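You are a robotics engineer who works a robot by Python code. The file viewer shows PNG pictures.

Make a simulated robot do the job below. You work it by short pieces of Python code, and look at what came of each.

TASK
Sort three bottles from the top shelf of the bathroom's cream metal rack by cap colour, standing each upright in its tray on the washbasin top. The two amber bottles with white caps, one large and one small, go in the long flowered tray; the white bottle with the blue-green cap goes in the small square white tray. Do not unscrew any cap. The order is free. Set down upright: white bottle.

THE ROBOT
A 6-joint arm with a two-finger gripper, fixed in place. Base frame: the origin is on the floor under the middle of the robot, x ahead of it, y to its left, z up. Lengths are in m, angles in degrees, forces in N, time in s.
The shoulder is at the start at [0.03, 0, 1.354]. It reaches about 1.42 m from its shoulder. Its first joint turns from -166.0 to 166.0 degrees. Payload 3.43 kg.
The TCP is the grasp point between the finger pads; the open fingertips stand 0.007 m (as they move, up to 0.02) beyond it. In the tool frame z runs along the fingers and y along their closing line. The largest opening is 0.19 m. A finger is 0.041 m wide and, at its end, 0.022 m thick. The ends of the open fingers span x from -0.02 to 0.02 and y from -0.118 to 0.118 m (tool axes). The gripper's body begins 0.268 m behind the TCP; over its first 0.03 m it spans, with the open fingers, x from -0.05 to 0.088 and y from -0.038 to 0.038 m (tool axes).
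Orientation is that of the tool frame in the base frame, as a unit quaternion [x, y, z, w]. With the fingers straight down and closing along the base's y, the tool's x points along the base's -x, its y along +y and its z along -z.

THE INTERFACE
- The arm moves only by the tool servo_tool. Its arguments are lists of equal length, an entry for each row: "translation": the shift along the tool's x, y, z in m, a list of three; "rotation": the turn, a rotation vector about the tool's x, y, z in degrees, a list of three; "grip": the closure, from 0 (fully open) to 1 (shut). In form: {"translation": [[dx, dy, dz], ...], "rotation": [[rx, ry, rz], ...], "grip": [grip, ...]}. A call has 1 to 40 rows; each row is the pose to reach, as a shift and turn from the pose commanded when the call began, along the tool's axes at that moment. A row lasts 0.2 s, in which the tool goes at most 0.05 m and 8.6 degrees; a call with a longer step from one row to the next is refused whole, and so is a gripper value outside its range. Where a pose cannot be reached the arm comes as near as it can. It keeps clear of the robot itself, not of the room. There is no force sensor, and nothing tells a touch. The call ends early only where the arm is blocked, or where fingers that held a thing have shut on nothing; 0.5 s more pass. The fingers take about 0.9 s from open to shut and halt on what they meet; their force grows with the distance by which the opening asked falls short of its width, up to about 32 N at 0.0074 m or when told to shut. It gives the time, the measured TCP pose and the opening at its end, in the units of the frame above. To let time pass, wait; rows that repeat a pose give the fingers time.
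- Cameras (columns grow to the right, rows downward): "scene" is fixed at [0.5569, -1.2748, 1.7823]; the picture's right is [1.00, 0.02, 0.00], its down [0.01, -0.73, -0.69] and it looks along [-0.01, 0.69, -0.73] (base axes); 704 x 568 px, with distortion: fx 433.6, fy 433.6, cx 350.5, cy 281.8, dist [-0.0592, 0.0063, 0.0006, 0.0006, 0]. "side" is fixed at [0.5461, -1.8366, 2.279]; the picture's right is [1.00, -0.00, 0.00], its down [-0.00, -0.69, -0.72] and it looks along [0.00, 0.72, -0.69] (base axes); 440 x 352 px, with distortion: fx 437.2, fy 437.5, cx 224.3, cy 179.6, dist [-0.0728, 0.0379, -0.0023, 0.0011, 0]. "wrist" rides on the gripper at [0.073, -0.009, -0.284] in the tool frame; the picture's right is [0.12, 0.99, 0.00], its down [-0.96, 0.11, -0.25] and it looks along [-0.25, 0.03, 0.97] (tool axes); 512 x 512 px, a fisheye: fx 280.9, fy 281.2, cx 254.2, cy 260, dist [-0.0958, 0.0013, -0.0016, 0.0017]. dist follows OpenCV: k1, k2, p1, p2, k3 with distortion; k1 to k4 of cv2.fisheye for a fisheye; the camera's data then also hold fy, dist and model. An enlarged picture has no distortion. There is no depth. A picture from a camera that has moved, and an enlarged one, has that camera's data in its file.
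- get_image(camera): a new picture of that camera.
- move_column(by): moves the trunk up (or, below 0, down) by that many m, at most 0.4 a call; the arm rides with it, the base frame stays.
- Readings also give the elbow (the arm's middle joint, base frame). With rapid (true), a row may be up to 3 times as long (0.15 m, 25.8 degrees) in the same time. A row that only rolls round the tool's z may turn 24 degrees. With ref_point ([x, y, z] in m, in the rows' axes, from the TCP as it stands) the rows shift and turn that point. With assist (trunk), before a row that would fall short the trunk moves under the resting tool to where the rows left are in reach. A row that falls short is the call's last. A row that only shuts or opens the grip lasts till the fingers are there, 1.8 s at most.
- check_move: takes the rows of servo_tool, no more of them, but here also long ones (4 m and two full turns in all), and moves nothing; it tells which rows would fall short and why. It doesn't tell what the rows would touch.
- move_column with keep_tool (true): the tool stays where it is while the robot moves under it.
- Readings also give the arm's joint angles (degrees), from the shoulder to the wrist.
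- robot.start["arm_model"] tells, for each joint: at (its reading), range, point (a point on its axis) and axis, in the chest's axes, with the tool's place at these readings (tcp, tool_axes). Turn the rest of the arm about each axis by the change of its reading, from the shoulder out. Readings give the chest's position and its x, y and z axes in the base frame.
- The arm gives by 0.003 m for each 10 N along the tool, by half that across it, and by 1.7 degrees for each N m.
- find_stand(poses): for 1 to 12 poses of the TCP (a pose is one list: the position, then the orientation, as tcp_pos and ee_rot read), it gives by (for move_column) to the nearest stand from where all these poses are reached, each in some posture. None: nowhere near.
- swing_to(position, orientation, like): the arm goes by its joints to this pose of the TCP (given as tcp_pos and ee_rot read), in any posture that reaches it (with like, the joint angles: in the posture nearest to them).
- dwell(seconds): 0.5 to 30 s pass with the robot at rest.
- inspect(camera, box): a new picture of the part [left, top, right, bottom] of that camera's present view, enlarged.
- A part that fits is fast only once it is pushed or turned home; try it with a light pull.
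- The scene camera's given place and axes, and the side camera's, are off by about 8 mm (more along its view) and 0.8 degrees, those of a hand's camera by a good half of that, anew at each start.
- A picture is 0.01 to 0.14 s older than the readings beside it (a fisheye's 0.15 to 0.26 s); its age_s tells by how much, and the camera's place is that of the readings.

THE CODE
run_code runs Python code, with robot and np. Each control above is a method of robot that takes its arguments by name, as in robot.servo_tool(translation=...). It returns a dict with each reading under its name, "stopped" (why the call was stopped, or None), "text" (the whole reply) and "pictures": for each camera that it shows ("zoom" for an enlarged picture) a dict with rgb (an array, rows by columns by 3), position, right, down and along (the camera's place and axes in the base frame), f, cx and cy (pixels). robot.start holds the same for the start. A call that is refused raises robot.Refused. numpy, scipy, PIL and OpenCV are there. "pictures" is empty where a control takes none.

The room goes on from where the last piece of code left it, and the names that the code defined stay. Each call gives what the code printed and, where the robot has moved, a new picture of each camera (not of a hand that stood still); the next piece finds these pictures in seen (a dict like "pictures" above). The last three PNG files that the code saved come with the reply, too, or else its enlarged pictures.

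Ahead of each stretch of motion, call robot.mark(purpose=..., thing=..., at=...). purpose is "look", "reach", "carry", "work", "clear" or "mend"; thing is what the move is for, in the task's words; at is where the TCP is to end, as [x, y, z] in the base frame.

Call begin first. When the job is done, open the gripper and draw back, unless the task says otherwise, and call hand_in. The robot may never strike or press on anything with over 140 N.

Request:
begin()

```text
The code runs in /workdir/runs/start0.
time: 0.0
tcp_pos: [0.4791, -0.5594, 1.3756]
ee_rot: [0.0, 1.0, -0.001, 0.0]
width: 0.1899
joint angles: [51.2, 25.8, 0.0, 77.5, 0.0, 76.7, -51.2]
elbow: [0.2137, -0.2273, 1.8451]
trunk travel left (down, up): [-0.331, 0.109]
chest position: [0.0009, 0.0004, 1.3524]
chest axes: [[1.0, -0.0003, -0.0006], [0.0003, 1.0, 0.0001], [0.0006, -0.0001, 1.0]]
at 0 s; pictures: scene, wrist, side
```

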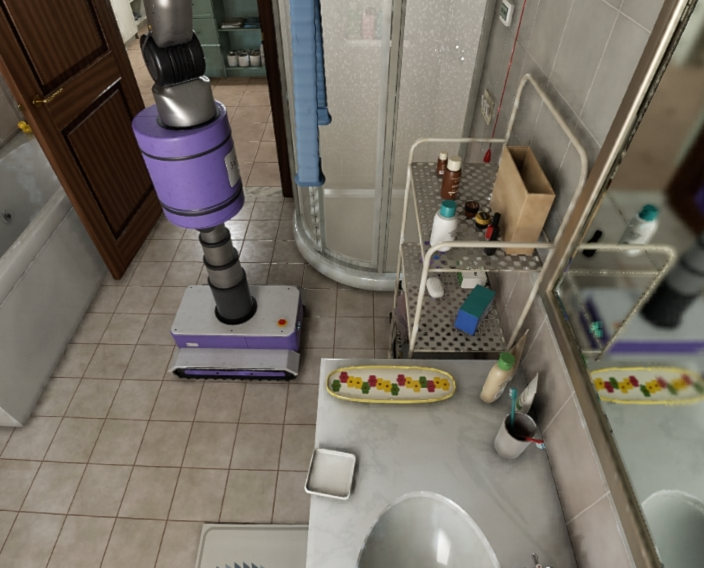

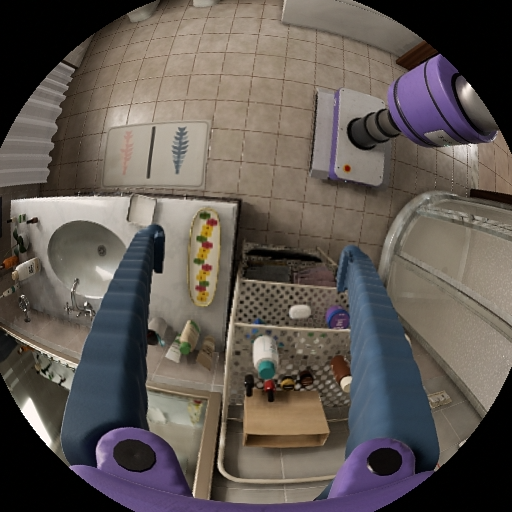

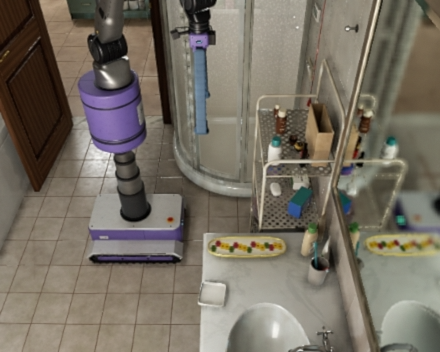

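```python
from PIL import Image
import cv2
print({k:v for k,v in robot.start.items() if k!='pictures'})
for k,p in robot.start['pictures'].items():
    print(k,{a:b for a,b in p.items() if a!='rgb'})
def save(p,n): Image.fromarray(np.array(p['rgb']).astype(np.uint8)).save(n)
z1=robot.inspect(camera='scene',box=[390,120,570,300])['pictures']['zoom'];save(z1,'z1.png')
z2=robot.inspect(camera='side',box=[245,85,345,185])['pictures']['zoom'];save(z2,'z2.png')
z3=robot.inspect(camera='wrist',box=[215,290,385,460])['pictures']['zoom'];save(z3,'z3.png')
for p in (z1,z2,z3): print(p['rgb'].shape,{a:b for a,b in p.items() if a!='rgb'})
```

```text
{'stopped': None, 'text': 'time: 0.0\ntcp_pos: [0.4791, -0.5594, 1.3756]\nee_rot: [0.0, 1.0, -0.001, 0.0]\nwidth: 0.1899\njoint angles: [51.2, 25.8, 0.0, 77.5, 0.0, 76.7, -51.2]\nelbow: [0.2137, -0.2273, 1.8451]\ntrunk travel left (down, up): [-0.331, 0.109]\nchest position: [0.0009, 0.0004, 1.3524]\nchest axes: [[1.0, -0.0003, -0.0006], [0.0003, 1.0, 0.0001], [0.0006, -0.0001, 1.0]]', 'time': 0.0, 'tcp_pos': [0.4791, -0.5594, 1.3756], 'ee_rot': [0.0, 1.0, -0.001, 0.0], 'width': 0.1899, 'joint angles': [51.2, 25.8, 0.0, 77.5, 0.0, 76.7, -51.2], 'elbow': [0.2137, -0.2273, 1.8451], 'trunk travel left (down, up)': [-0.331, 0.109], 'chest position': [0.0009, 0.0004, 1.3524], 'chest axes': [[1.0, -0.0003, -0.0006], [0.0003, 1.0, 0.0001], [0.0006, -0.0001, 1.0]], 'arm_model': {'at': [51.24, 25.79, 0.0, 77.49, 0.0, 76.72, -51.22], 'range': [[-164.0, 164.0], [-84.0, 118.0], [0.0, 0.0], [2.0, 147.0], [-164.0, 164.0], [-115.0, 115.0], [-172.0, 172.0]], 'point': [[0.0293, 0.0001, -0.1765], [0.0292, 0.0001, 0.0015], [0.0757, -0.0579, 0.1555], [0.2096, -0.2249, 0.4953], [0.2999, -0.3374, 0.5075], [0.4781, -0.5593, 0.4405], [0.4781, -0.5593, 0.3705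]], 'axis': [[0.0006, -0.0001, -1.0], [0.7798, 0.626, 0.0004], [0.0, 0.0, 0.0], [0.7798, 0.626, 0.0004], [0.6094, -0.759, -0.2293], [0.7798, 0.626, 0.0003], [0.0006, -0.0002, -1.0]], 'slides': [False, False, False, False, False, False, False], 'tcp': [0.4783, -0.5593, 0.0255], 'tool_axes': [[-1.0, 0.0004, -0.0006], [0.0004, 1.0, -0.0002], [0.0006, -0.0002, -1.0]]}}
scene {'position': array([ 0.5569, -1.2748,  1.7823]), 'right': array([0.9999, 0.0166, 0.    ]), 'down': array([ 0.0121, -0.7266, -0.687 ]), 'along': array([-0.0114,  0.6869, -0.7267]), 'f': 433.6, 'cx': 350.5, 'cy': 281.8, 'fy': 433.6, 'dist': array([-0.0592,  0.0063,  0.0006,  0.0006,  0.    ]), 'model': 'radial', 'age_s': 0.116}
wrist {'position': array([ 0.4074, -0.5672,  1.6586]), 'right': array([-0.1183,  0.993 , -0.0019]), 'down': array([0.9619, 0.1151, 0.2481]), 'along': array([ 0.2466,  0.0275, -0.9687]), 'f': 280.9, 'cx': 254.2, 'cy': 260.0, 'fy': 281.2, 'dist': array([-0.0958,  0.0013, -0.0016,  0.0017]), 'model': 'fisheye', 'age_s': 0.218}
side {'position': array([ 0.5461, -1.8366,  2.279 ]), 'right': array([ 1.    , -0.0039,  0.    ]), 'down': array([-0.0027, -0.693 , -0.7209]), 'along': array([ 0.0028,  0.7209, -0.693 ]), 'f': 437.2, 'cx': 224.3, 'cy': 179.6, 'fy': 437.5, 'dist': array([-0.0728,  0.0379, -0.0023,  0.0011,  0.    ]), 'model': 'radial', 'age_s': 0.125}
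(570, 704, 3) {'position': array([ 0.5569, -1.2748,  1.7823]), 'right': array([0.9999, 0.0166, 0.    ]), 'down': array([ 0.0121, -0.7266, -0.687 ]), 'along': array([-0.0114,  0.6869, -0.7267]), 'f': 1340.9, 'cx': -56.4, 'cy': 512.6, 'age_s': 0.116}
(351, 440, 3) {'position': array([ 0.5461, -1.8366,  2.279 ]), 'right': array([ 1.    , -0.0039,  0.    ]), 'down': array([-0.0027, -0.693 , -0.7209]), 'along': array([ 0.0028,  0.7209, -0.693 ]), 'f': 1524.2, 'cx': -28.0, 'cy': 331.3, 'age_s': 0.125}
(512, 512, 3) {'position': array([ 0.4074, -0.5672,  1.6586]), 'right': array([-0.1183,  0.993 , -0.0019]), 'down': array([0.9619, 0.1151, 0.2481]), 'along': array([ 0.2466,  0.0275, -0.9687]), 'f': 510.8, 'cx': 117.6, 'cy': -55.5, 'age_s': 0.218}
at 0 s; pictures: z1.png, z2.png, z3.png
```

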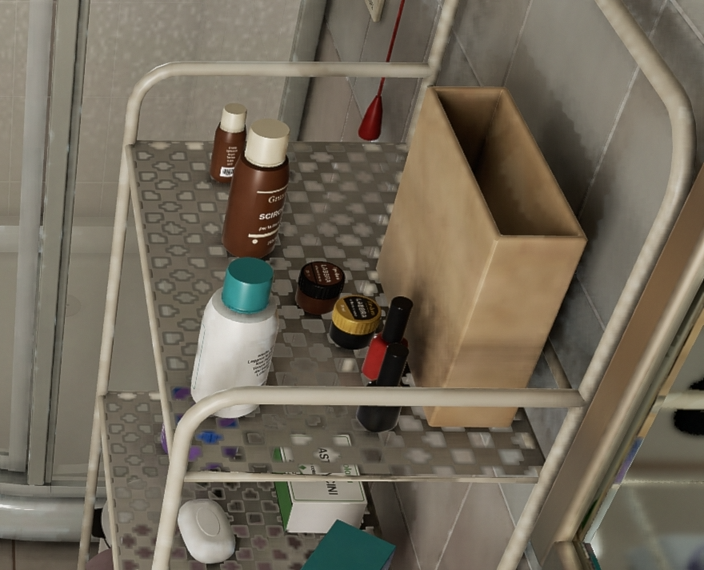

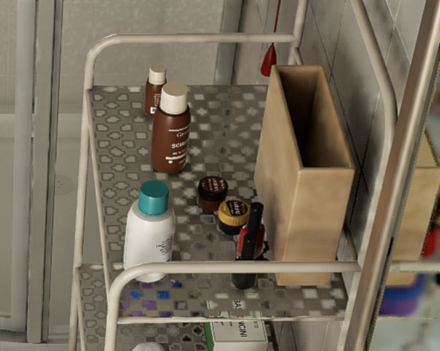

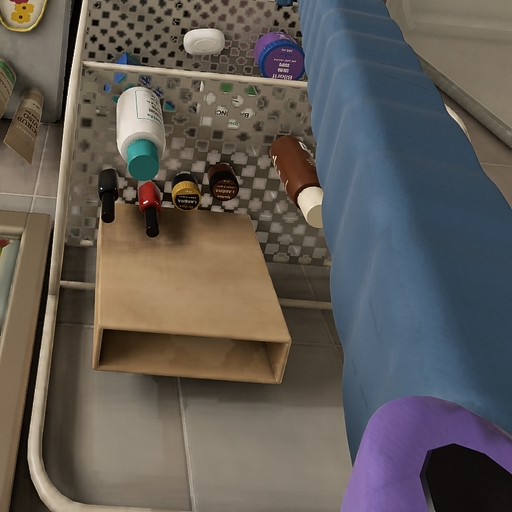

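```python
def ray(p,u,v):
    fx=p['f'];fy=p.get('fy',fx)
    K=np.array([[fx,0,p['cx']],[0,fy,p['cy']],[0,0,1.]])
    pt=np.array([[[u,v]]],float)
    m=p.get('model')
    if m=='fisheye': x,y=cv2.fisheye.undistortPoints(pt,K,np.array(p['dist'],float))[0,0]
    elif m=='radial': x,y=cv2.undistortPoints(pt,K,np.array(p['dist'],float))[0,0]
    else: x,y=(u-p['cx'])/fx,(v-p['cy'])/fy
    d=x*np.array(p['right'])+y*np.array(p['down'])+np.array(p['along'])
    return np.array(p['position'],float),d/np.linalg.norm(d)
def proj(p,X):
    X=np.atleast_2d(np.array(X,float))-p['position']
    c=np.stack([X@p['right'],X@p['down'],X@p['along']],1)
    fx=p['f'];fy=p.get('fy',fx)
    K=np.array([[fx,0,p['cx']],[0,fy,p['cy']],[0,0,1.]])
    m=p.get('model')
    if m=='fisheye': r=cv2.fisheye.projectPoints(c[None],np.zeros(3),np.zeros(3),K,np.array(p['dist'],float))[0][0]
    elif m=='radial': r=cv2.projectPoints(c,np.zeros(3),np.zeros(3),K,np.array(p['dist'],float))[0][:,0]
    else: r=np.stack([fx*c[:,0]/c[:,2]+p['cx'],fy*c[:,1]/c[:,2]+p['cy']],1)
    return r
def tri(*obs):
    A=np.zeros((3,3));b=np.zeros(3);rs=[ray(*o) for o in obs]
    for o,d in rs:
        M=np.eye(3)-np.outer(d,d);A+=M;b+=M@o
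    X=np.linalg.solve(A,b)
    return X.round(4),[round(float(np.linalg.norm(np.cross(X-o,d))),4) for o,d in rs]
def onz(p,u,v,z):
    o,d=ray(p,u,v);return (o+d*(z-o[2])/d[2]).round(4)
def zoom(cam,box,name):
    z=robot.inspect(camera=cam,box=box)['pictures']['zoom'];save(z,name);return z
S0=robot.start['pictures']
a1=zoom('scene',[405,145,505,255],'a1.png')
a2=zoom('wrist',[235,325,365,415],'a2.png')
a3=zoom('side',[255,100,315,165],'a3.png')
for p in (a1,a2,a3): print(p['rgb'].shape,p['f'])
```

```text
(570, 704, 3) 2206.7
(512, 512, 3) 879.6
(351, 440, 3) 2352.0
at 0 s; pictures: a1.png, a2.png, a3.png
```

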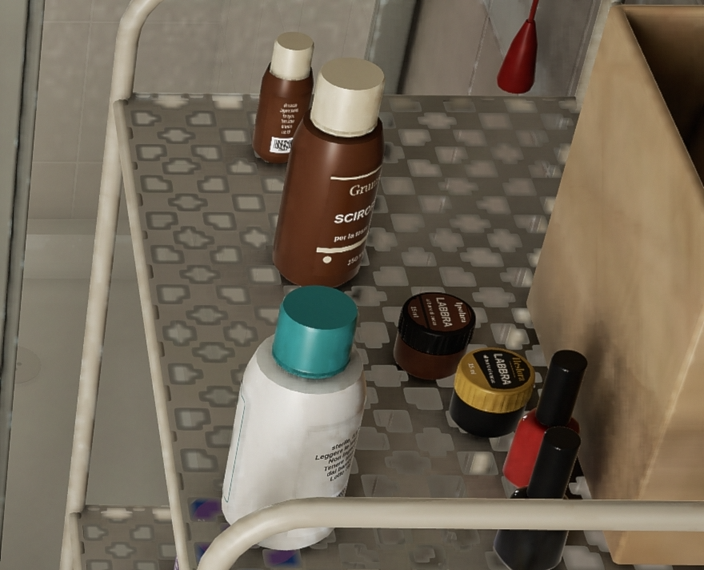

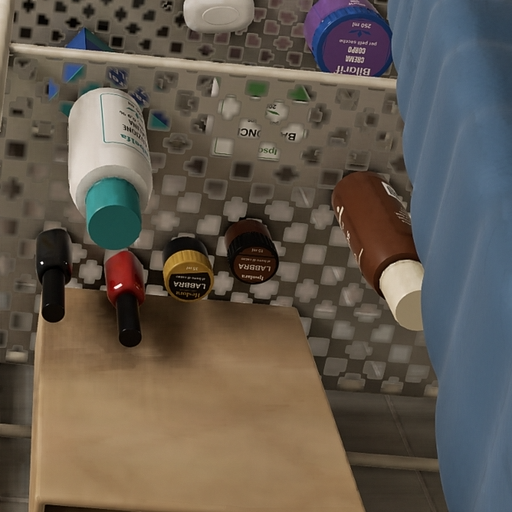

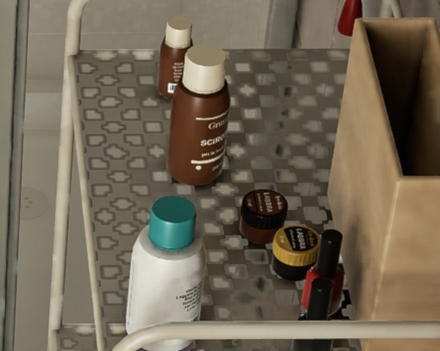

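```python
b1=zoom('scene',[290,345,480,510],'b1.png')
b2=zoom('wrist',[115,180,255,320],'b2.png')
b3=zoom('side',[190,225,295,315],'b3.png')
for p in (b1,b2,b3): print(p['rgb'].shape,p['f'])
```

```text
(570, 704, 3) 1455.4
(512, 512, 3) 875.0
(351, 440, 3) 1679.7
at 0 s; pictures: b1.png, b2.png, b3.png
```

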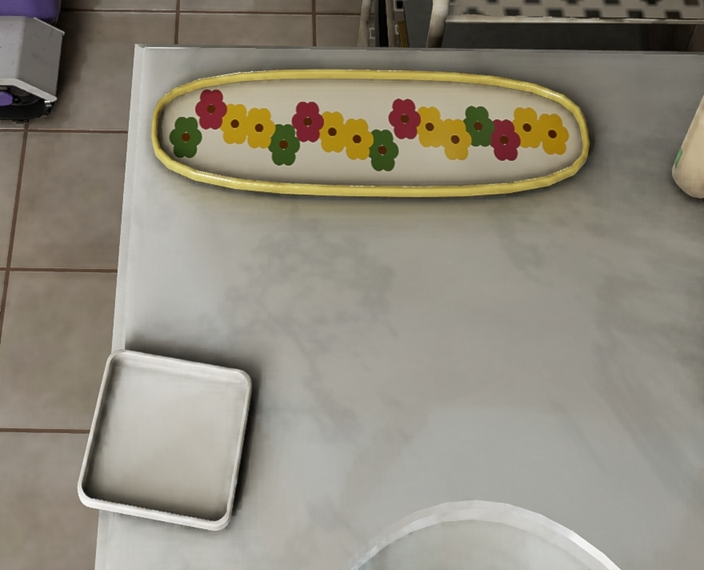

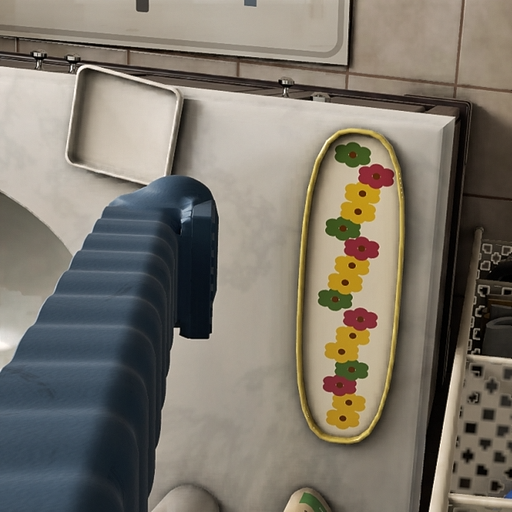

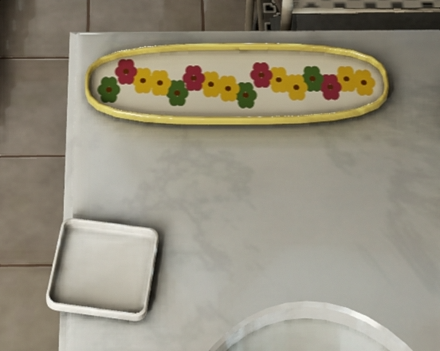

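```python
F1=[(185.5,137.5),(210.5,109),(283.5,145),(307.5,121),(382,150),(404.5,119),(478,126.5),(504.5,140),(552,134)]
F2=[(352,154.5),(376.5,176),(343,228.5),(362,248),(335,299.5),(360.5,319),(352,370),(339.5,385),(343,418.5)]
F3=[(108.5,90),(126,71.5),(177,93),(194,78),(246,95),(261.5,75),(313,79),(330.5,87),(364.5,82.5)]
for f1,f2,f3 in zip(F1,F2,F3): print(tri((b1,*f1),(b2,*f2),(b3,*f3)),tri((b1,*f1),(b2,*f2)))
print('whitecap',tri((a1,318.5,308),(a2,113.5,227),(a3,173.5,209)))
print('bigcap',tri((a1,351,75),(a2,416,310),(a3,205.5,55.5)))
print('smallcap',tri((a1,294,41),(a3,179,23.5)))
print('brown jar',tri((a1,440,313),(a2,255,266),(a3,264.5,202)))
print('yel jar',tri((a1,497,370),(a2,189,282),(a3,297,239)))
print('polish1',tri((a1,569,362),(a2,130,338),(a3,331.5,235)))
print('polish2',tri((a1,563,438),(a2,53,313),(a3,322,283)))
print('sq corners',tri((b1,114,353),(b2,180,91),(b3,66,221)),tri((b1,82,497),(b2,81,67),(b3,49,306)),tri((b1,225,524),(b2,68,160),(b3,140,317)))
print('counter corner',tri((b1,141,48),(b2,455,117),(b3,78,35)))
c1=zoom('side',[180,90,225,140],'c1.png')
c2=zoom('wrist',[120,200,390,330],'c2.png')
c3=zoom('side',[160,0,240,70],'c3.png')
```

```text
(array([ 0.5072, -0.7112,  0.7966]), [0.0042, 0.0024, 0.0018]) (array([ 0.508 , -0.711 ,  0.7981]), [0.0033, 0.0033])
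(array([ 0.5257, -0.6858,  0.7961]), [0.0039, 0.0027, 0.0013]) (array([ 0.5262, -0.6856,  0.7972]), [0.0033, 0.0033])
(array([ 0.5819, -0.715 ,  0.7952]), [0.0038, 0.0025, 0.0013]) (array([ 0.5824, -0.7149,  0.7957]), [0.0032, 0.0032])
(array([ 0.6003, -0.6945,  0.7951]), [0.004, 0.0033, 0.0008]) (array([ 0.6004, -0.6944,  0.7959]), [0.0037, 0.0037])
(array([ 0.6566, -0.7179,  0.7949]), [0.0035, 0.0028, 0.0007]) (array([ 0.6568, -0.7178,  0.7954]), [0.0032, 0.0032])
(array([ 0.6749, -0.6905,  0.7942]), [0.0039, 0.0033, 0.0005]) (array([ 0.6752, -0.6905,  0.7941]), [0.0036, 0.0036])
(array([ 0.7314, -0.6954,  0.793 ]), [0.0034, 0.0031, 0.0004]) (array([ 0.7316, -0.6953,  0.7929]), [0.0032, 0.0032])
(array([ 0.7498, -0.707 ,  0.7936]), [0.0039, 0.0035, 0.0004]) (array([ 0.7501, -0.707 ,  0.7932]), [0.0037, 0.0037])
(array([ 0.7873, -0.7008,  0.7929]), [0.0033, 0.0035, 0.0003]) (array([ 0.7874, -0.7008,  0.7925]), [0.0034, 0.0034])
whitecap (array([ 0.7555, -0.4998,  1.2121]), [0.0041, 0.0043, 0.0017])
bigcap (array([ 0.7985, -0.3044,  1.2076]), [0.0052, 0.0067, 0.0034])
smallcap (array([ 0.7898, -0.216 ,  1.1795]), [0.0029, 0.0029])
brown jar (array([ 0.8458, -0.3805,  1.1226]), [0.0051, 0.0054, 0.0028])
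yel jar (array([ 0.8653, -0.4256,  1.1223]), [0.0049, 0.0054, 0.0024])
polish1 (array([ 0.881 , -0.4694,  1.1618]), [0.0043, 0.0047, 0.0025])
polish2 (array([ 0.8663, -0.5243,  1.1622]), [0.0044, 0.0045, 0.0019])
sq corners (array([ 0.4659, -0.8784,  0.7996]), [0.004, 0.0022, 0.002]) (array([ 0.4531, -0.9725,  0.7988]), [0.0048, 0.0013, 0.0039]) (array([ 0.5433, -0.9857,  0.7987]), [0.0046, 0.001, 0.0038])
counter corner (array([ 0.466 , -0.6157,  0.7723]), [0.0046, 0.0075, 0.003])
at 0 s; pictures: c1.png, c2.png, c3.png
```

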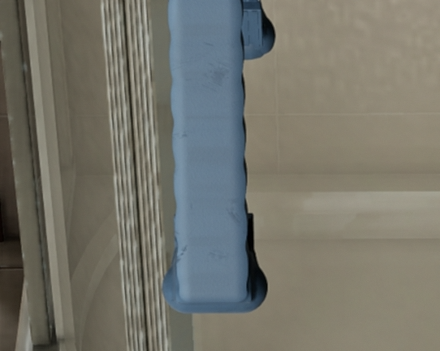

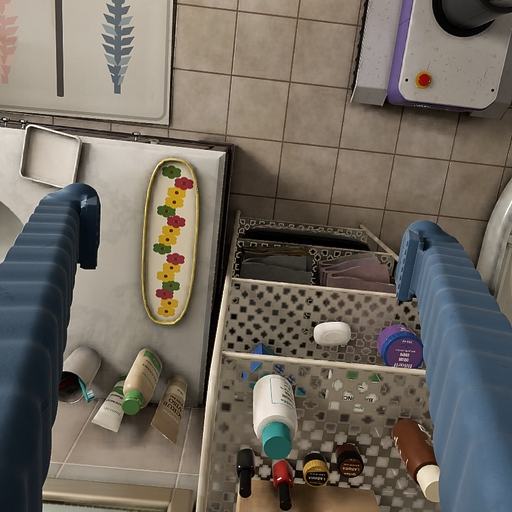

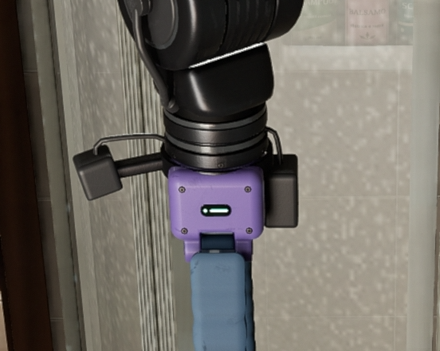

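```python
print('shelf front near corner',tri((z1,181,476),(z2,115,319),(z3,80,64)))
print('rail near back',tri((z1,588,399),(z3,54,284)))
print('box corners',tri((z1,497,236),(z2,305,168),(z3,98,326)),tri((z1,587,238),(z2,354,168),(z3,93,368)),tri((z1,429,87),(z2,274,66),(z3,291,339)),tri((z1,504,87),(z2,319,66),(z3,281,383)))
print('far front corner',tri((z1,130,146),(z2,88,90)))
print('far rail back',tri((z1,435,70),(z2,296,39)))
d1=zoom('scene',[130,270,340,568],'d1.png')
d2=zoom('wrist',[170,60,400,210],'d2.png')
d3=zoom('side',[70,190,220,352],'d3.png')
```

```text
shelf front near corner (array([ 0.7145, -0.578 ,  1.086 ]), [0.0048, 0.0016, 0.0046])
rail near back (array([ 0.9837, -0.5774,  1.157 ]), [0.0096, 0.0096])
box corners (array([ 0.9098, -0.5263,  1.2602]), [0.003, 0.0033, 0.0062]) (array([ 0.9661, -0.5261,  1.2597]), [0.005, 0.0027, 0.0059]) (array([ 0.9084, -0.3277,  1.257 ]), [0.0055, 0.0029, 0.0072]) (array([ 0.9632, -0.3289,  1.2589]), [0.0064, 0.0032, 0.0055])
far front corner (array([ 0.7091, -0.1641,  1.1105]), [0.0037, 0.0037])
far rail back (array([ 0.9689, -0.1741,  1.195 ]), [0.0029, 0.0029])
at 0 s; pictures: d1.png, d2.png, d3.png
```

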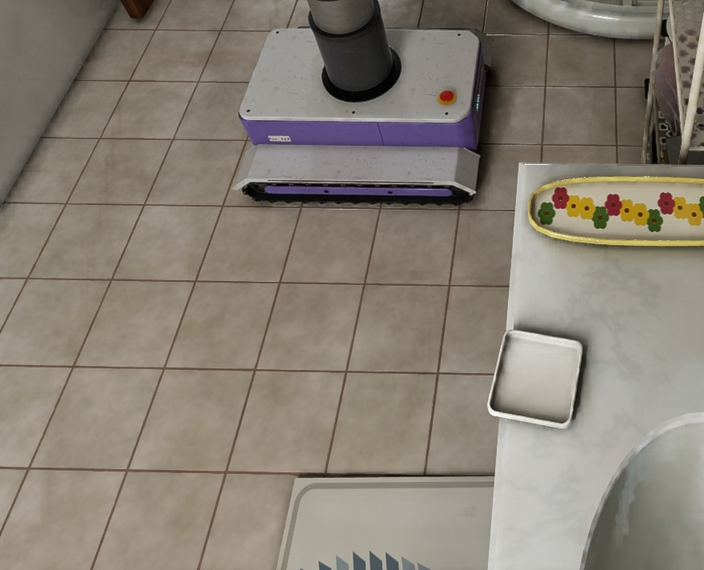

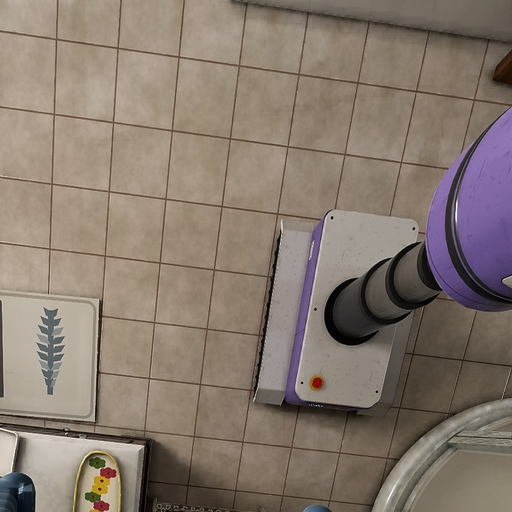

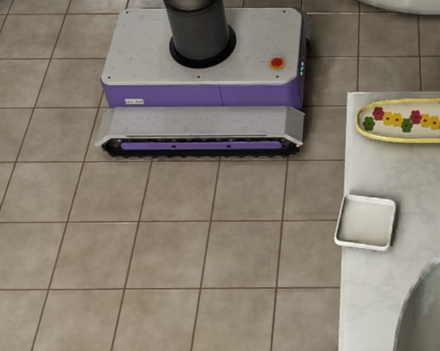

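```python
for p,pts in ((d1,[(449,286),(363,284),(279,283),(193,281),(110,280),(438,373),(346,371),(255,369),(164,368),(73,366),(226,471),(128,469),(459,211),(143,205)]),
              (d2,[(200,385),(207,327),(214,269),(221,208),(230,139),(146,380),(153,322),(159,262),(165,200),(173,131),(105,255),(109,192),(113,120),(194,436),(244,442)]),
              (d3,[(281,221),(210,221),(138,221),(67,222),(276,288),(200,288),(124,289),(48,290),(286,161),(84,162)])):
    print([tuple(onz(p,*q,0)[:2]) for q in pts])
```

```text
[(np.float64(0.2527), np.float64(-0.4467)), (np.float64(0.0501), np.float64(-0.4451)), (np.float64(-0.148), np.float64(-0.446)), (np.float64(-0.3519), np.float64(-0.4444)), (np.float64(-0.5485), np.float64(-0.4452)), (np.float64(0.2533), np.float64(-0.6449)), (np.float64(0.0523), np.float64(-0.644)), (np.float64(-0.1471), np.float64(-0.6431)), (np.float64(-0.3464), np.float64(-0.6443)), (np.float64(-0.547), np.float64(-0.6434)), (np.float64(-0.1473), np.float64(-0.8429)), (np.float64(-0.3456), np.float64(-0.8426)), (np.float64(0.2535), np.float64(-0.2489)), (np.float64(-0.5482), np.float64(-0.2451))]
[(np.float64(0.2467), np.float64(-0.4677)), (np.float64(0.0382), np.float64(-0.4699)), (np.float64(-0.157), np.float64(-0.472)), (np.float64(-0.3493), np.float64(-0.4753)), (np.float64(-0.5527), np.float64(-0.4752)), (np.float64(0.2533), np.float64(-0.679)), (np.float64(0.0451), np.float64(-0.6743)), (np.float64(-0.1558), np.float64(-0.6742)), (np.float64(-0.35), np.float64(-0.6749)), (np.float64(-0.5523), np.float64(-0.6711)), (np.float64(-0.1551), np.float64(-0.8714)), (np.float64(-0.3508), np.float64(-0.8728)), (np.float64(-0.5589), np.float64(-0.8763)), (np.float64(0.442), np.float64(-0.465)), (np.float64(0.4415), np.float64(-0.2614))]
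[(np.float64(0.2435), np.float64(-0.4441)), (np.float64(0.0453), np.float64(-0.4433)), (np.float64(-0.1558), np.float64(-0.4425)), (np.float64(-0.3532), np.float64(-0.4449)), (np.float64(0.2468), np.float64(-0.6442)), (np.float64(0.0464), np.float64(-0.6434)), (np.float64(-0.1534), np.float64(-0.6455)), (np.float64(-0.3528), np.float64(-0.6475)), (np.float64(0.2418), np.float64(-0.2436)), (np.float64(-0.3529), np.float64(-0.2448))]
at 0 s; pictures: none, as the robot has not moved
```

```python
np.set_printoptions(suppress=True,precision=4,linewidth=160)
from scipy.ndimage import map_coordinates, gaussian_filter1d
from scipy.spatial.transform import Rotation as Rot, Slerp
from scipy.optimize import least_squares
def refine_cross(p,q):
    X=onz(p,*q,0);g=p['rgb'].astype(float).mean(2)
    s=np.arange(-0.04,0.0401,0.001);xx,yy=np.meshgrid(s,s,indexing='ij')
    uv=proj(p,np.stack([X[0]+xx.ravel(),X[1]+yy.ravel(),0*xx.ravel()],1))
    I=map_coordinates(g,[uv[:,1],uv[:,0]],order=1).reshape(xx.shape)
    out=[]
    for ax in (1,0):
        pr=I.mean(ax);d=gaussian_filter1d(pr,2)-gaussian_filter1d(pr,10);out.append(s[20:-20][np.argmin(d[20:-20])])
    X2=np.array([X[0]+out[0],X[1]+out[1],0]);return X2,proj(p,X2)[0]
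TILES=[]
for cam,p,pts in (('scene',d1,[(449,286),(363,284),(279,283),(193,281),(110,280),(438,373),(346,371),(255,369),(164,368),(73,366),(226,471),(128,469),(143,205)]),
              ('wrist',d2,[(200,385),(207,327),(214,269),(221,208),(230,139),(146,380),(153,322),(159,262),(165,200),(173,131),(105,255),(109,192),(113,120),(194,436),(244,442)]),
              ('side',d3,[(281,221),(210,221),(138,221),(67,222),(276,288),(200,288),(124,289),(48,290),(84,162)])):
    for q in pts:
        X,uv=refine_cross(p,q);ij=np.round((X[:2]-[0.05,-0.45])/0.2)
        TILES.append((cam,p,uv,ij));
    print(cam,np.array([onz(t[1],*t[2],0)[:2]-t[3]*0.2 for t in TILES if t[0]==cam]).T)
PTS={}
for i,(f1,f2,f3) in enumerate(zip(F1,F2,F3)): PTS['fl%d'%i]=[('scene',b1,f1),('wrist',b2,f2),('side',b3,f3)]
def add(n,*o): PTS.setdefault(n,[]).extend(o)
add('wcap',('scene',a1,(318.5,308)),('wrist',a2,(113.5,227)),('side',a3,(173.5,209)))
add('bcap',('scene',a1,(351,75)),('wrist',a2,(416,310)),('side',a3,(205.5,55.5)))
add('scap',('scene',a1,(294,41)),('side',a3,(179,23.5)))
add('bjar',('scene',a1,(440,313)),('wrist',a2,(255,266)),('side',a3,(264.5,202)))
add('yjar',('scene',a1,(497,370)),('wrist',a2,(189,282)),('side',a3,(297,239)))
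add('pol1',('scene',a1,(569,362)),('wrist',a2,(130,338)),('side',a3,(331.5,235)))
add('pol2',('scene',a1,(563,438)),('wrist',a2,(53,313)),('side',a3,(322,283)))
add('bx1',('scene',z1,(497,236)),('side',z2,(305,168)),('wrist',z3,(98,326)))
add('bx2',('scene',z1,(587,238)),('side',z2,(354,168)),('wrist',z3,(93,368)))
add('bx3',('scene',z1,(429,87)),('side',z2,(274,66)),('wrist',z3,(291,339)))
add('bx4',('scene',z1,(504,87)),('side',z2,(319,66)),('wrist',z3,(281,383)))
add('estop',('scene',d1,(446.5,95.5)),('side',d3,(277,61.5)),('wrist',d2,(317,383)))
def corr(p,c):
    # c: 3 shift (cam axes) + 3 rotvec(cam axes)
    R=np.stack([p['right'],p['down'],p['along']],1);R2=R@Rot.from_rotvec(c[3:]).as_matrix()
    q=dict(p);q['position']=np.array(p['position'])+R@c[:3];q['right'],q['down'],q['along']=R2.T;return q
CAMS=['scene','side','wrist']
EXTRA=[]
def BA():
    names=list(PTS)
    X0=np.concatenate([tri(*[(p,*uv) for c,p,uv in PTS[n]])[0] for n in names])
    def unpack(x): return {c:x[6*i:6*i+6] for i,c in enumerate(CAMS)},x[18:22],dict(zip(names,x[22:].reshape(-1,3)))
    def res(x):
        C,g,P=unpack(x);r=[]
        for c in CAMS:
            k=0.55 if c=='wrist' else 1
            r+=list(C[c][:3]/(np.array([0.005,0.005,0.009])*k));r+=list(C[c][3:]/(np.radians(0.5)*k))
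        r.append((g[3]-0.2)/0.002)
        Rg=np.array([[np.cos(g[2]),-np.sin(g[2])],[np.sin(g[2]),np.cos(g[2])]])
        for c,p,uv,ij in TILES:
            X=np.r_[g[:2]+Rg@ij*g[3],0];r+=list((proj(corr(p,C[c]),X)[0]-uv)/0.5)
        for n in names:
            for c,p,uv in PTS[n]: r+=list((proj(corr(p,C[c]),P[n])[0]-uv)/1.0)
        zs=np.array([P[n][2] for n in names if n.startswith('fl')]);r+=list((zs-zs.mean())/0.0003)
        for f in EXTRA: r+=list(f(C,P))
        return np.array(r)
    s=least_squares(res,np.r_[np.zeros(18),0.05,-0.45,0,0.2,X0],loss='soft_l1',x_scale=0.01)
    cov=np.linalg.inv(s.jac.T@s.jac);sd=unpack(np.sqrt(np.diag(cov)))
    C,g,P=unpack(s.x)
    print('rms',np.sqrt(np.mean(s.fun**2)),'max',np.abs(s.fun).max(),g)
    for c in CAMS: print(c,C[c][:3],np.degrees(C[c][3:]))
    for n in names: print(n,P[n],sd[2][n])
    return C,P
C,P=BA()
```

```text
scene [[ 0.0517  0.0521  0.053   0.0531  0.0535  0.0523  0.0523  0.0519  0.0526  0.053   0.0517  0.0524  0.0538]
 [-0.4447 -0.4441 -0.444  -0.4444 -0.4432 -0.4449 -0.445  -0.4441 -0.4443 -0.4444 -0.4449 -0.4446 -0.4431]]
wrist [[ 0.0437  0.0442  0.0449  0.0446  0.0452  0.0453  0.0461  0.0461  0.0459  0.0466  0.0468  0.0471  0.047   0.043   0.0405]
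 [-0.4687 -0.4709 -0.4721 -0.4744 -0.4763 -0.4681 -0.4704 -0.4723 -0.474  -0.4752 -0.4725 -0.4739 -0.4754 -0.466  -0.4674]]
side [[ 0.0455  0.0462  0.0461  0.0457  0.0468  0.0463  0.0465  0.0471  0.045 ]
 [-0.4421 -0.4423 -0.4425 -0.4439 -0.4432 -0.4434 -0.4435 -0.4455 -0.4428]]
rms 0.5320753467038012 max 5.047566072828545 [ 0.0456 -0.4589  0.0015  0.1997]
scene [ 0.0008  0.0059 -0.0013] [-0.1669 -0.2916 -0.0537]
side [ 0.0021 -0.0032 -0.0017] [-0.3774 -0.0392  0.1262]
wrist [ 0.0006 -0.0009  0.0002] [-0.0836  0.1678  0.4787]
fl0 [ 0.5058 -0.7101  0.7782] [0.0034 0.0038 0.0031]
fl1 [ 0.5244 -0.6847  0.7782] [0.0034 0.0038 0.0031]
fl2 [ 0.5813 -0.7148  0.7782] [0.0034 0.0038 0.0031]
fl3 [ 0.5999 -0.6939  0.7782] [0.0034 0.0038 0.0031]
fl4 [ 0.6568 -0.7179  0.7782] [0.0034 0.0039 0.0031]
fl5 [ 0.6754 -0.6905  0.7782] [0.0034 0.0039 0.0031]
fl6 [ 0.7321 -0.6959  0.7782] [0.0035 0.004  0.0031]
fl7 [ 0.751  -0.7075  0.7782] [0.0035 0.004  0.0031]
fl8 [ 0.7885 -0.7015  0.7782] [0.0035 0.004  0.0031]
wcap [ 0.7569 -0.4998  1.2034] [0.0034 0.0033 0.0037]
bcap [ 0.8001 -0.3034  1.1989] [0.0039 0.0037 0.004 ]
scap [ 0.7938 -0.1899  1.1518] [0.0045 0.0099 0.007 ]
bjar [ 0.848  -0.3797  1.1127] [0.0038 0.0037 0.004 ]
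yjar [ 0.8673 -0.4255  1.113 ] [0.0037 0.0037 0.0039]
pol1 [ 0.8828 -0.4701  1.1532] [0.0037 0.0036 0.0039]
pol2 [ 0.8681 -0.5253  1.1538] [0.0035 0.0036 0.0037]
bx1 [ 0.9084 -0.529   1.2547] [0.0037 0.0036 0.0038]
bx2 [ 0.9677 -0.5284  1.2535] [0.0037 0.0038 0.0039]
bx3 [ 0.9094 -0.3292  1.2506] [0.0041 0.004  0.0042]
bx4 [ 0.9654 -0.3302  1.2525] [0.0043 0.0042 0.0042]
estop [ 0.2214 -0.0881  0.2445] [0.0055 0.0082 0.0089]
at 0 s; pictures: none, as the robot has not moved
```

```python
def circ(c,r,z,n=60):
    t=np.linspace(0,2*np.pi,n);return np.stack([c[0]+r*np.cos(t),c[1]+r*np.sin(t),z+0*t],1)
def overlay(p,curves,name,scale=2,crop=None,cols=[(255,0,0),(0,255,0),(0,128,255),(255,0,255),(255,255,0)]):
    im=cv2.resize(np.array(p['rgb']).astype(np.uint8),None,fx=scale,fy=scale,interpolation=cv2.INTER_CUBIC)
    for i,cu in enumerate(curves):
        uv=(proj(p,cu)+0.5)*scale-0.5
        cv2.polylines(im,[np.round(uv*16).astype(np.int32)],False,cols[i%len(cols)],1,cv2.LINE_AA,4)
    if crop: im=im[crop[1]*scale:crop[3]*scale,crop[0]*scale:crop[2]*scale]
    Image.fromarray(im).save(name)
zs=1.078
def models():
    w,b,s=P['wcap'],P['bcap'],P['scap']
    return [circ(w,.0165,w[2]),circ(w,.0165,w[2]-.025),circ(w,.0275,w[2]-.045),circ(w,.0275,zs),circ(w,.0275,zs+.04),
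        circ(b,.0155,b[2]),circ(b,.0155,b[2]-.025),circ(b,.024,b[2]-.045),circ(b,.024,zs),circ(b,.024,zs+.04),
        circ(s,.0105,s[2]),circ(s,.0105,s[2]-.018),circ(s,.015,s[2]-.03),circ(s,.015,zs)]
overlay(corr(a1,C['scene']),models(),'o1.png',2,[150,0,480,570])
overlay(corr(a2,C['wrist']),models(),'o2.png',2,[0,30,480,400])
overlay(corr(a3,C['side']),models(),'o3.png',3,[80,0,320,351])
print(tri((corr(z1,C['scene']),181,476),(corr(z2,C['side']),115,319),(corr(z3,C['wrist']),80,64)))
print(tri((corr(z1,C['scene']),588,399),(corr(z3,C['wrist']),54,284)))
print(tri((corr(z1,C['scene']),435,70),(corr(z2,C['side']),296,39)))
print(onz(corr(z1,C['scene']),130,146,1.078),onz(corr(z1,C['scene']),540,479,1.078))
for z in (1.15,1.16,1.17,1.18): print(onz(corr(z1,C['scene']),400,397,z),onz(corr(z2,C['side']),250,266,z),onz(corr(z1,C['scene']),300,69,z))
```

```text
(array([ 0.7157, -0.5778,  1.075 ]), [0.0009, 0.0006, 0.0008])
(array([ 0.9837, -0.5795,  1.1514]), [0.0056, 0.0056])
(array([ 0.9763, -0.15  ,  1.1691]), [0.0002, 0.0002])
[ 0.7117 -0.1326  1.078 ] [ 0.9786 -0.5795  1.078 ]
[ 0.8605 -0.5721  1.15  ] [ 0.8616 -0.5709  1.15  ] [ 0.8642 -0.115   1.15  ]
[ 0.8557 -0.5834  1.16  ] [ 0.8588 -0.5821  1.16  ] [ 0.8594 -0.1335  1.16  ]
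[ 0.8509 -0.5946  1.17  ] [ 0.8561 -0.5933  1.17  ] [ 0.8545 -0.1521  1.17  ]
[ 0.8461 -0.6059  1.18  ] [ 0.8533 -0.6044  1.18  ] [ 0.8496 -0.1706  1.18  ]
at 0 s; pictures: o1.png, o2.png, o3.png
```

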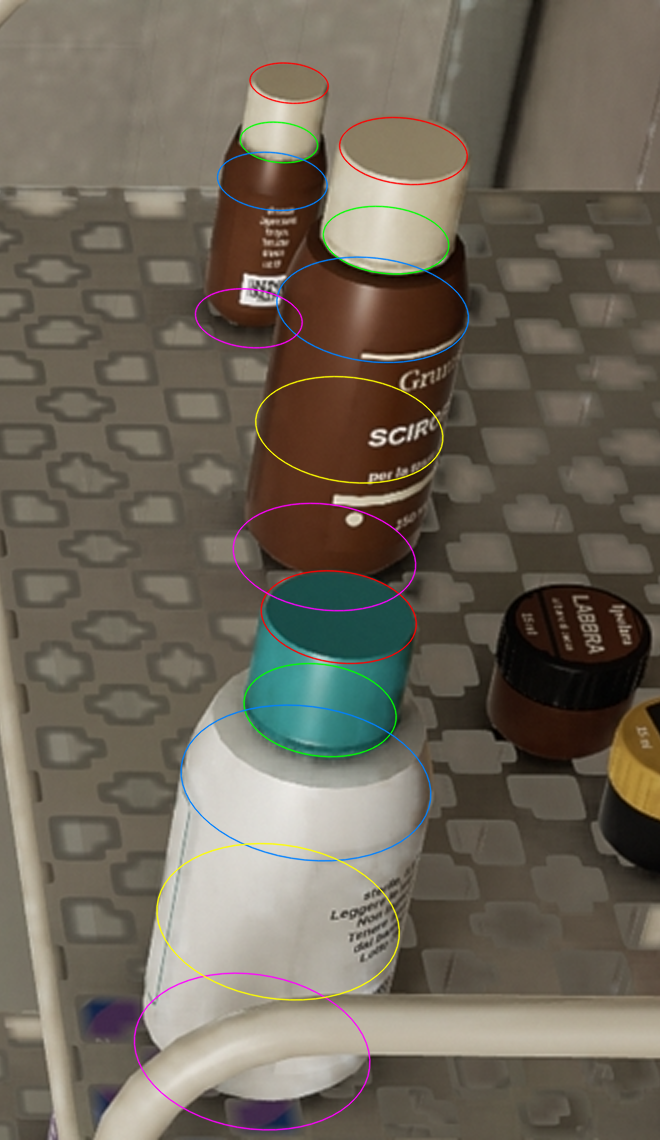

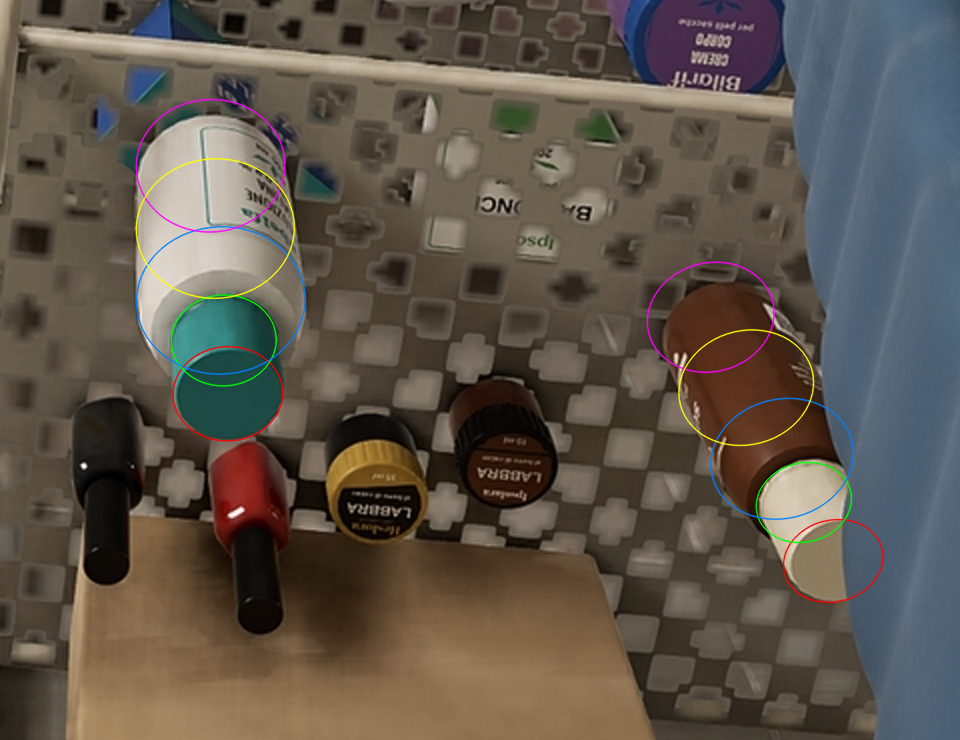

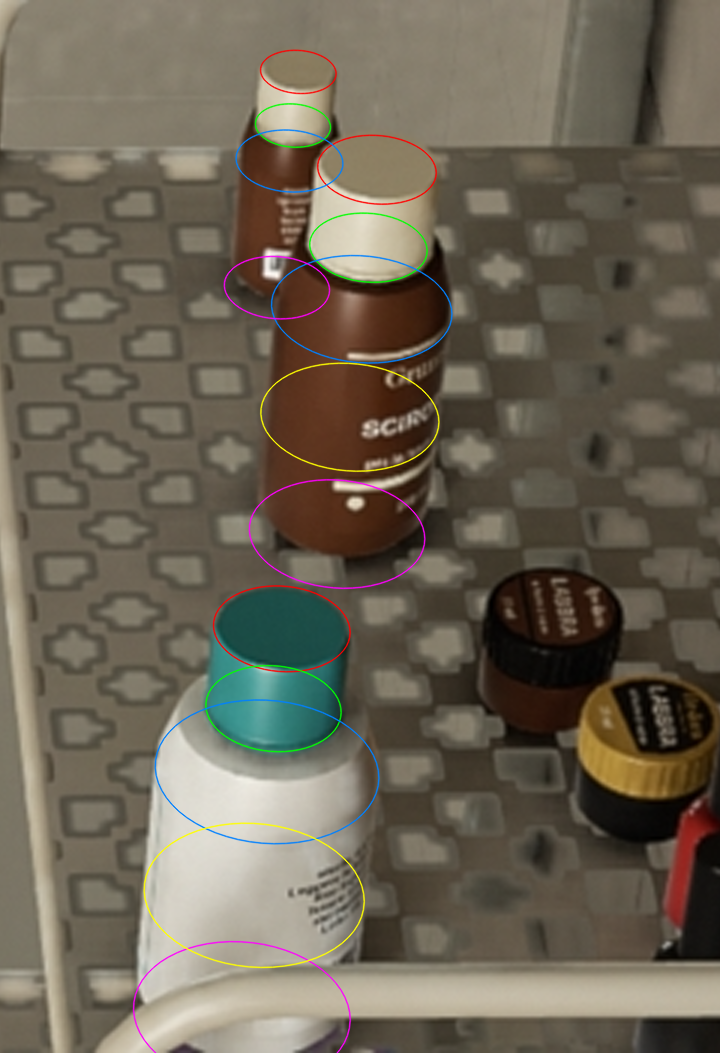

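```python
def ori(phi,th):
    return Rot.from_euler('z',phi,degrees=True)*Rot.from_euler('y',-th,degrees=True)*Rot.from_quat([0,1,0,0])
cur={'p':np.array(robot.start['tcp_pos']),'R':Rot.from_quat(robot.start['ee_rot']),'g':0.0}
def G(w): return float(np.clip(1-w/0.19,0,1))
from scipy.interpolate import BSpline
def plan(ctrl,R1=None,g1=None,v=0.2,w=35,rspan=(0,1),gspan=(0,1),acc=0.35,dec=0.25,start=None):
    st=start or cur
    c=np.array([st['p']]+[np.array(q,float) for q in ctrl]);k=min(2,len(c)-1)
    t=np.r_[[0]*k,np.linspace(0,1,len(c)-k+1),[1]*k];pts=BSpline(t,c,k)(np.linspace(0,1,1500))
    s=np.r_[0,np.cumsum(np.linalg.norm(np.diff(pts,axis=0),axis=1))];L=s[-1]
    R0=st['R'];R1=R0 if R1 is None else R1;g0=st['g'];g1=g0 if g1 is None else g1
    rv=(R0.inv()*R1).as_rotvec();ang=np.degrees(np.linalg.norm(rv))
    def ease(f,sp):
        x=np.clip((f-sp[0])/(sp[1]-sp[0]),0,1);return x if sp==(0,1) else 0.5*x+0.5*x*x*(3-2*x)
    da=np.gradient(ease(s/L,rspan)*ang,s)
    vv=np.minimum.reduce([v+0*s,np.sqrt(2*acc*s)+2e-3,np.sqrt(2*dec*(L-s))+2e-3,w/np.maximum(da,1e-6)])
    T=np.r_[0,np.cumsum(np.diff(s)/(0.5*(vv[1:]+vv[:-1])))];n=int(np.ceil(T[-1]/0.2))
    si=np.interp(np.arange(1,n+1)/n*T[-1],T,s)
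    Ps=np.stack([np.interp(si,s,pts[:,i]) for i in range(3)],1)
    Rs=[R0*Rot.from_rotvec(rv*ease(f,rspan)) for f in si/L];gs=[float(g0+(g1-g0)*ease(f,gspan)) for f in si/L]
    return Ps,Rs,gs
def rows(pl):
    Ps,Rs,gs=pl;Ri=cur['R'].inv()
    return dict(translation=[Ri.apply(p-cur['p']).tolist() for p in Ps],rotation=[(Ri*r).as_rotvec(degrees=True).tolist() for r in Rs],grip=list(gs))
def run(pl):
    global last
    last=robot.servo_tool(**rows(pl))
    cur.update(p=np.array(pl[0][-1]),R=pl[1][-1],g=pl[2][-1])
    print('stopped',last['stopped']);print(last['text'])
    print('err',np.array(last['tcp_pos'])-cur['p'],(Rot.from_quat(last['ee_rot'])*cur['R'].inv()).as_rotvec(degrees=True))
    return last
def grip(g): return run(([cur['p']],[cur['R']],[g]))
Rw=ori(-55,30);zw=Rw.apply([0,0,1]);print(Rw.as_matrix())
gw=np.array([0.757,-0.500,1.142]);pre=gw-0.125*zw
pl=plan([pre-0.09*zw+[-0.02,-0.02,0],pre],Rw,G(0.085))
print(pl[0]);print(robot.check_move(**rows(pl))['text'])
cb1,cb2,cb3=corr(b1,C['scene']),corr(b2,C['wrist']),corr(b3,C['side'])
print('sq',tri((cb1,114,353),(cb2,180,91),(cb3,66,221)),tri((cb1,82,497),(cb2,81,67),(cb3,49,306)),tri((cb1,225,524),(cb2,68,160),(cb3,140,317)),onz(cb1,249,375,0.787))
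print(robot.check_move(**rows(([pre,gw,gw+[-0.05,0,0.14],np.array([0.505,-0.93,0.95]),np.array([0.505,-0.93,0.835])],[Rw]*5,[0.5]*5)))['text'])
```

```text
[[-0.4967  0.8192  0.2868]
 [ 0.7094  0.5736 -0.4096]
 [-0.5    -0.     -0.866 ]]
[[ 0.4854 -0.5553  1.3741]
 [ 0.5028 -0.5442  1.3696]
 [ 0.5293 -0.5277  1.3623]
 [ 0.5567 -0.5112  1.3538]
 [ 0.5842 -0.4954  1.3441]
 [ 0.6117 -0.4807  1.3329]
 [ 0.639  -0.4674  1.3199]
 [ 0.666  -0.4563  1.3042]
 [ 0.6913 -0.4489  1.2852]
 [ 0.7088 -0.4468  1.2676]
 [ 0.7181 -0.4479  1.2552]
 [ 0.7212 -0.4488  1.2503]]
every row is in reach
sq (array([ 0.4635, -0.8799,  0.7832]), [0.0008, 0.0011, 0.0004]) (array([ 0.4504, -0.975 ,  0.783 ]), [0.0021, 0.0006, 0.0017]) (array([ 0.5417, -0.9887,  0.7836]), [0.002, 0.0003, 0.0019]) [ 0.5573 -0.8942  0.787 ]
every row is in reach
at 0 s; pictures: scene, wrist, side
```

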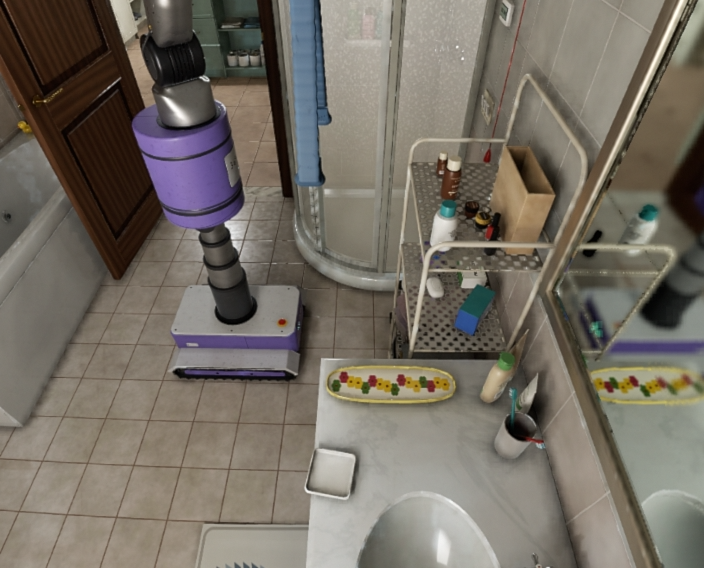

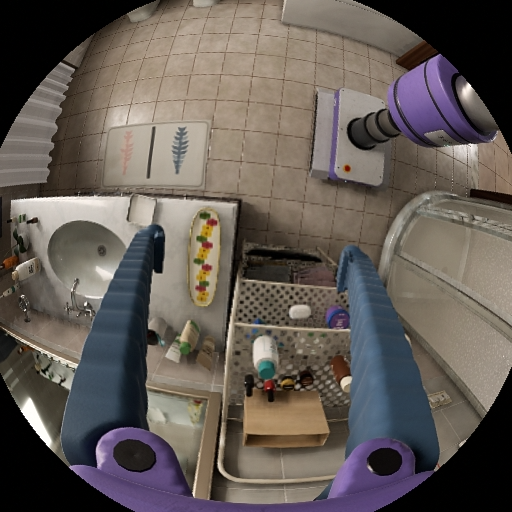

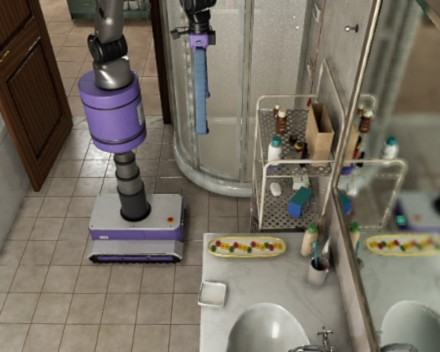

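```python
robot.mark(purpose='reach',thing='white bottle with the blue-green cap',at=gw.tolist())
run(pl)
e0=robot.get_image(camera='wrist')['pictures']['wrist']
uv=proj(corr(e0,C['wrist']),[P['wcap'],P['bcap'],P['scap'],P['fl0'],P['fl8'],[0.505,-0.93,0.78]]);print(uv)
e1=zoom('wrist',[190,190,350,350],'e1.png')
```

```text
stopped None
time: 3.6
tcp_pos: [0.7213, -0.4482, 1.2528]
ee_rot: [0.448, 0.856, -0.119, 0.229]
width: 0.0865
joint angles: [26.1, 24.4, 0.0, 105.3, -31.9, 27.2, 54.8]
elbow: [0.281, -0.125, 1.8531]
joints allow a turn about the tool's z of: [120.0, -220.0]
trunk travel left (down, up): [-0.331, 0.109]
chest position: [0.0012, 0.0005, 1.3524]
chest axes: [[1.0, -0.0003, -0.0007], [0.0003, 1.0, 0.0], [0.0007, 0.0, 1.0]]
err [0.0001 0.0006 0.0025] [ 0.1209 -0.0174 -0.2296]
[[250.7463 269.7335]
 [388.7356 197.7018]
 [431.3152 129.0629]
 [144.0784 154.8728]
 [223.5015 204.6261]
 [116.2448 205.2162]]
at 4 s; pictures: scene, wrist, side, e1.png
```

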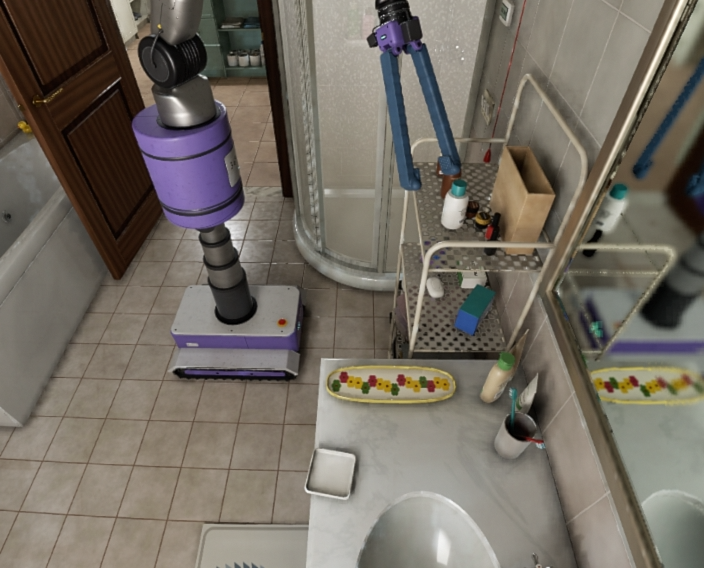

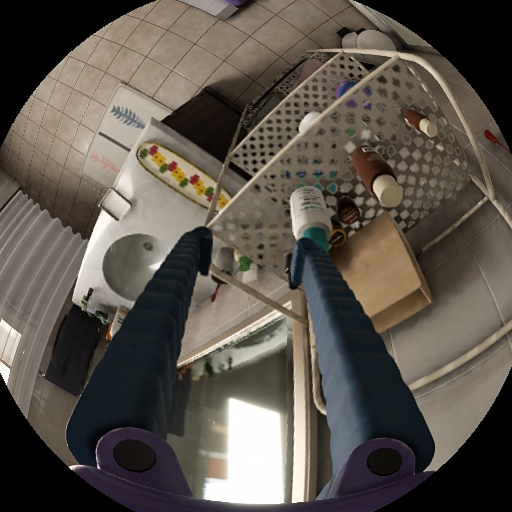

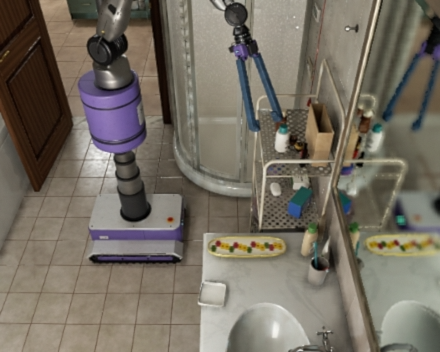

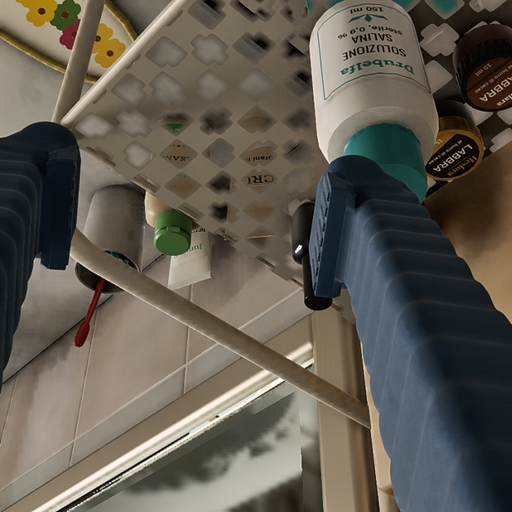

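```python
f1=zoom('scene',[405,145,505,255],'f1.png')
f2=zoom('wrist',[275,135,415,275],'f2.png')
f3=zoom('side',[255,100,315,165],'f3.png')
```

```text
at 4 s; pictures: f1.png, f2.png, f3.png
```

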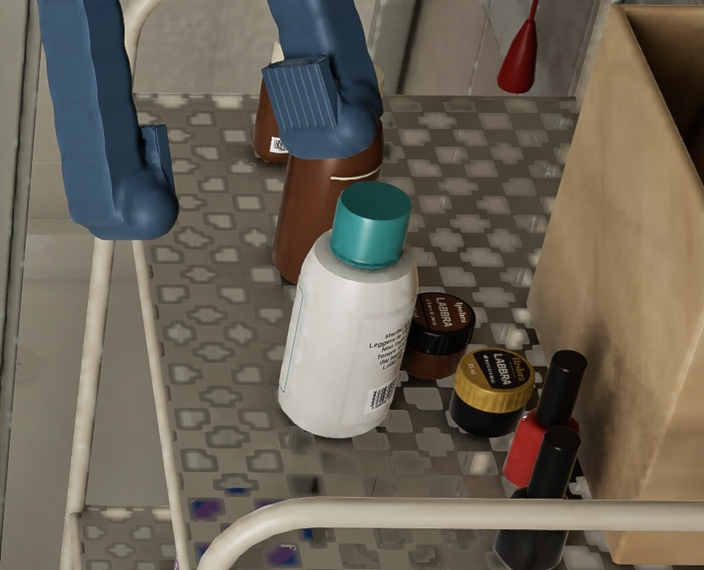

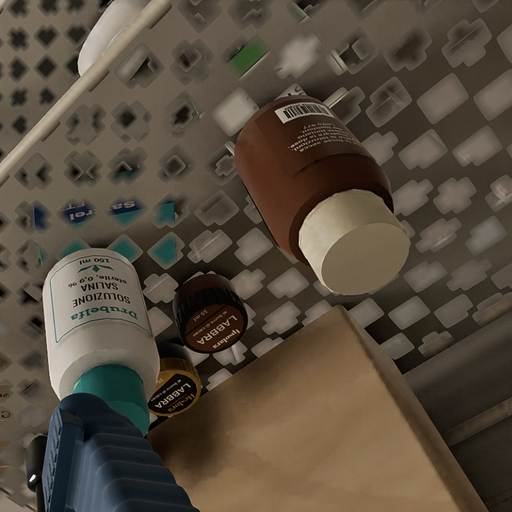

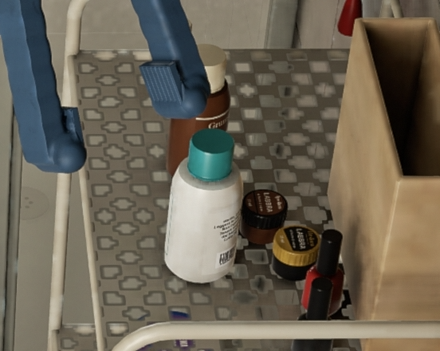

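```python
f4=zoom('wrist',[385,90,455,160],'f4.png')
f5=zoom('wrist',[90,110,235,235],'f5.png')
f6=zoom('scene',[290,345,480,510],'f6.png')
```

```text
at 4 s; pictures: f4.png, f5.png, f6.png
```

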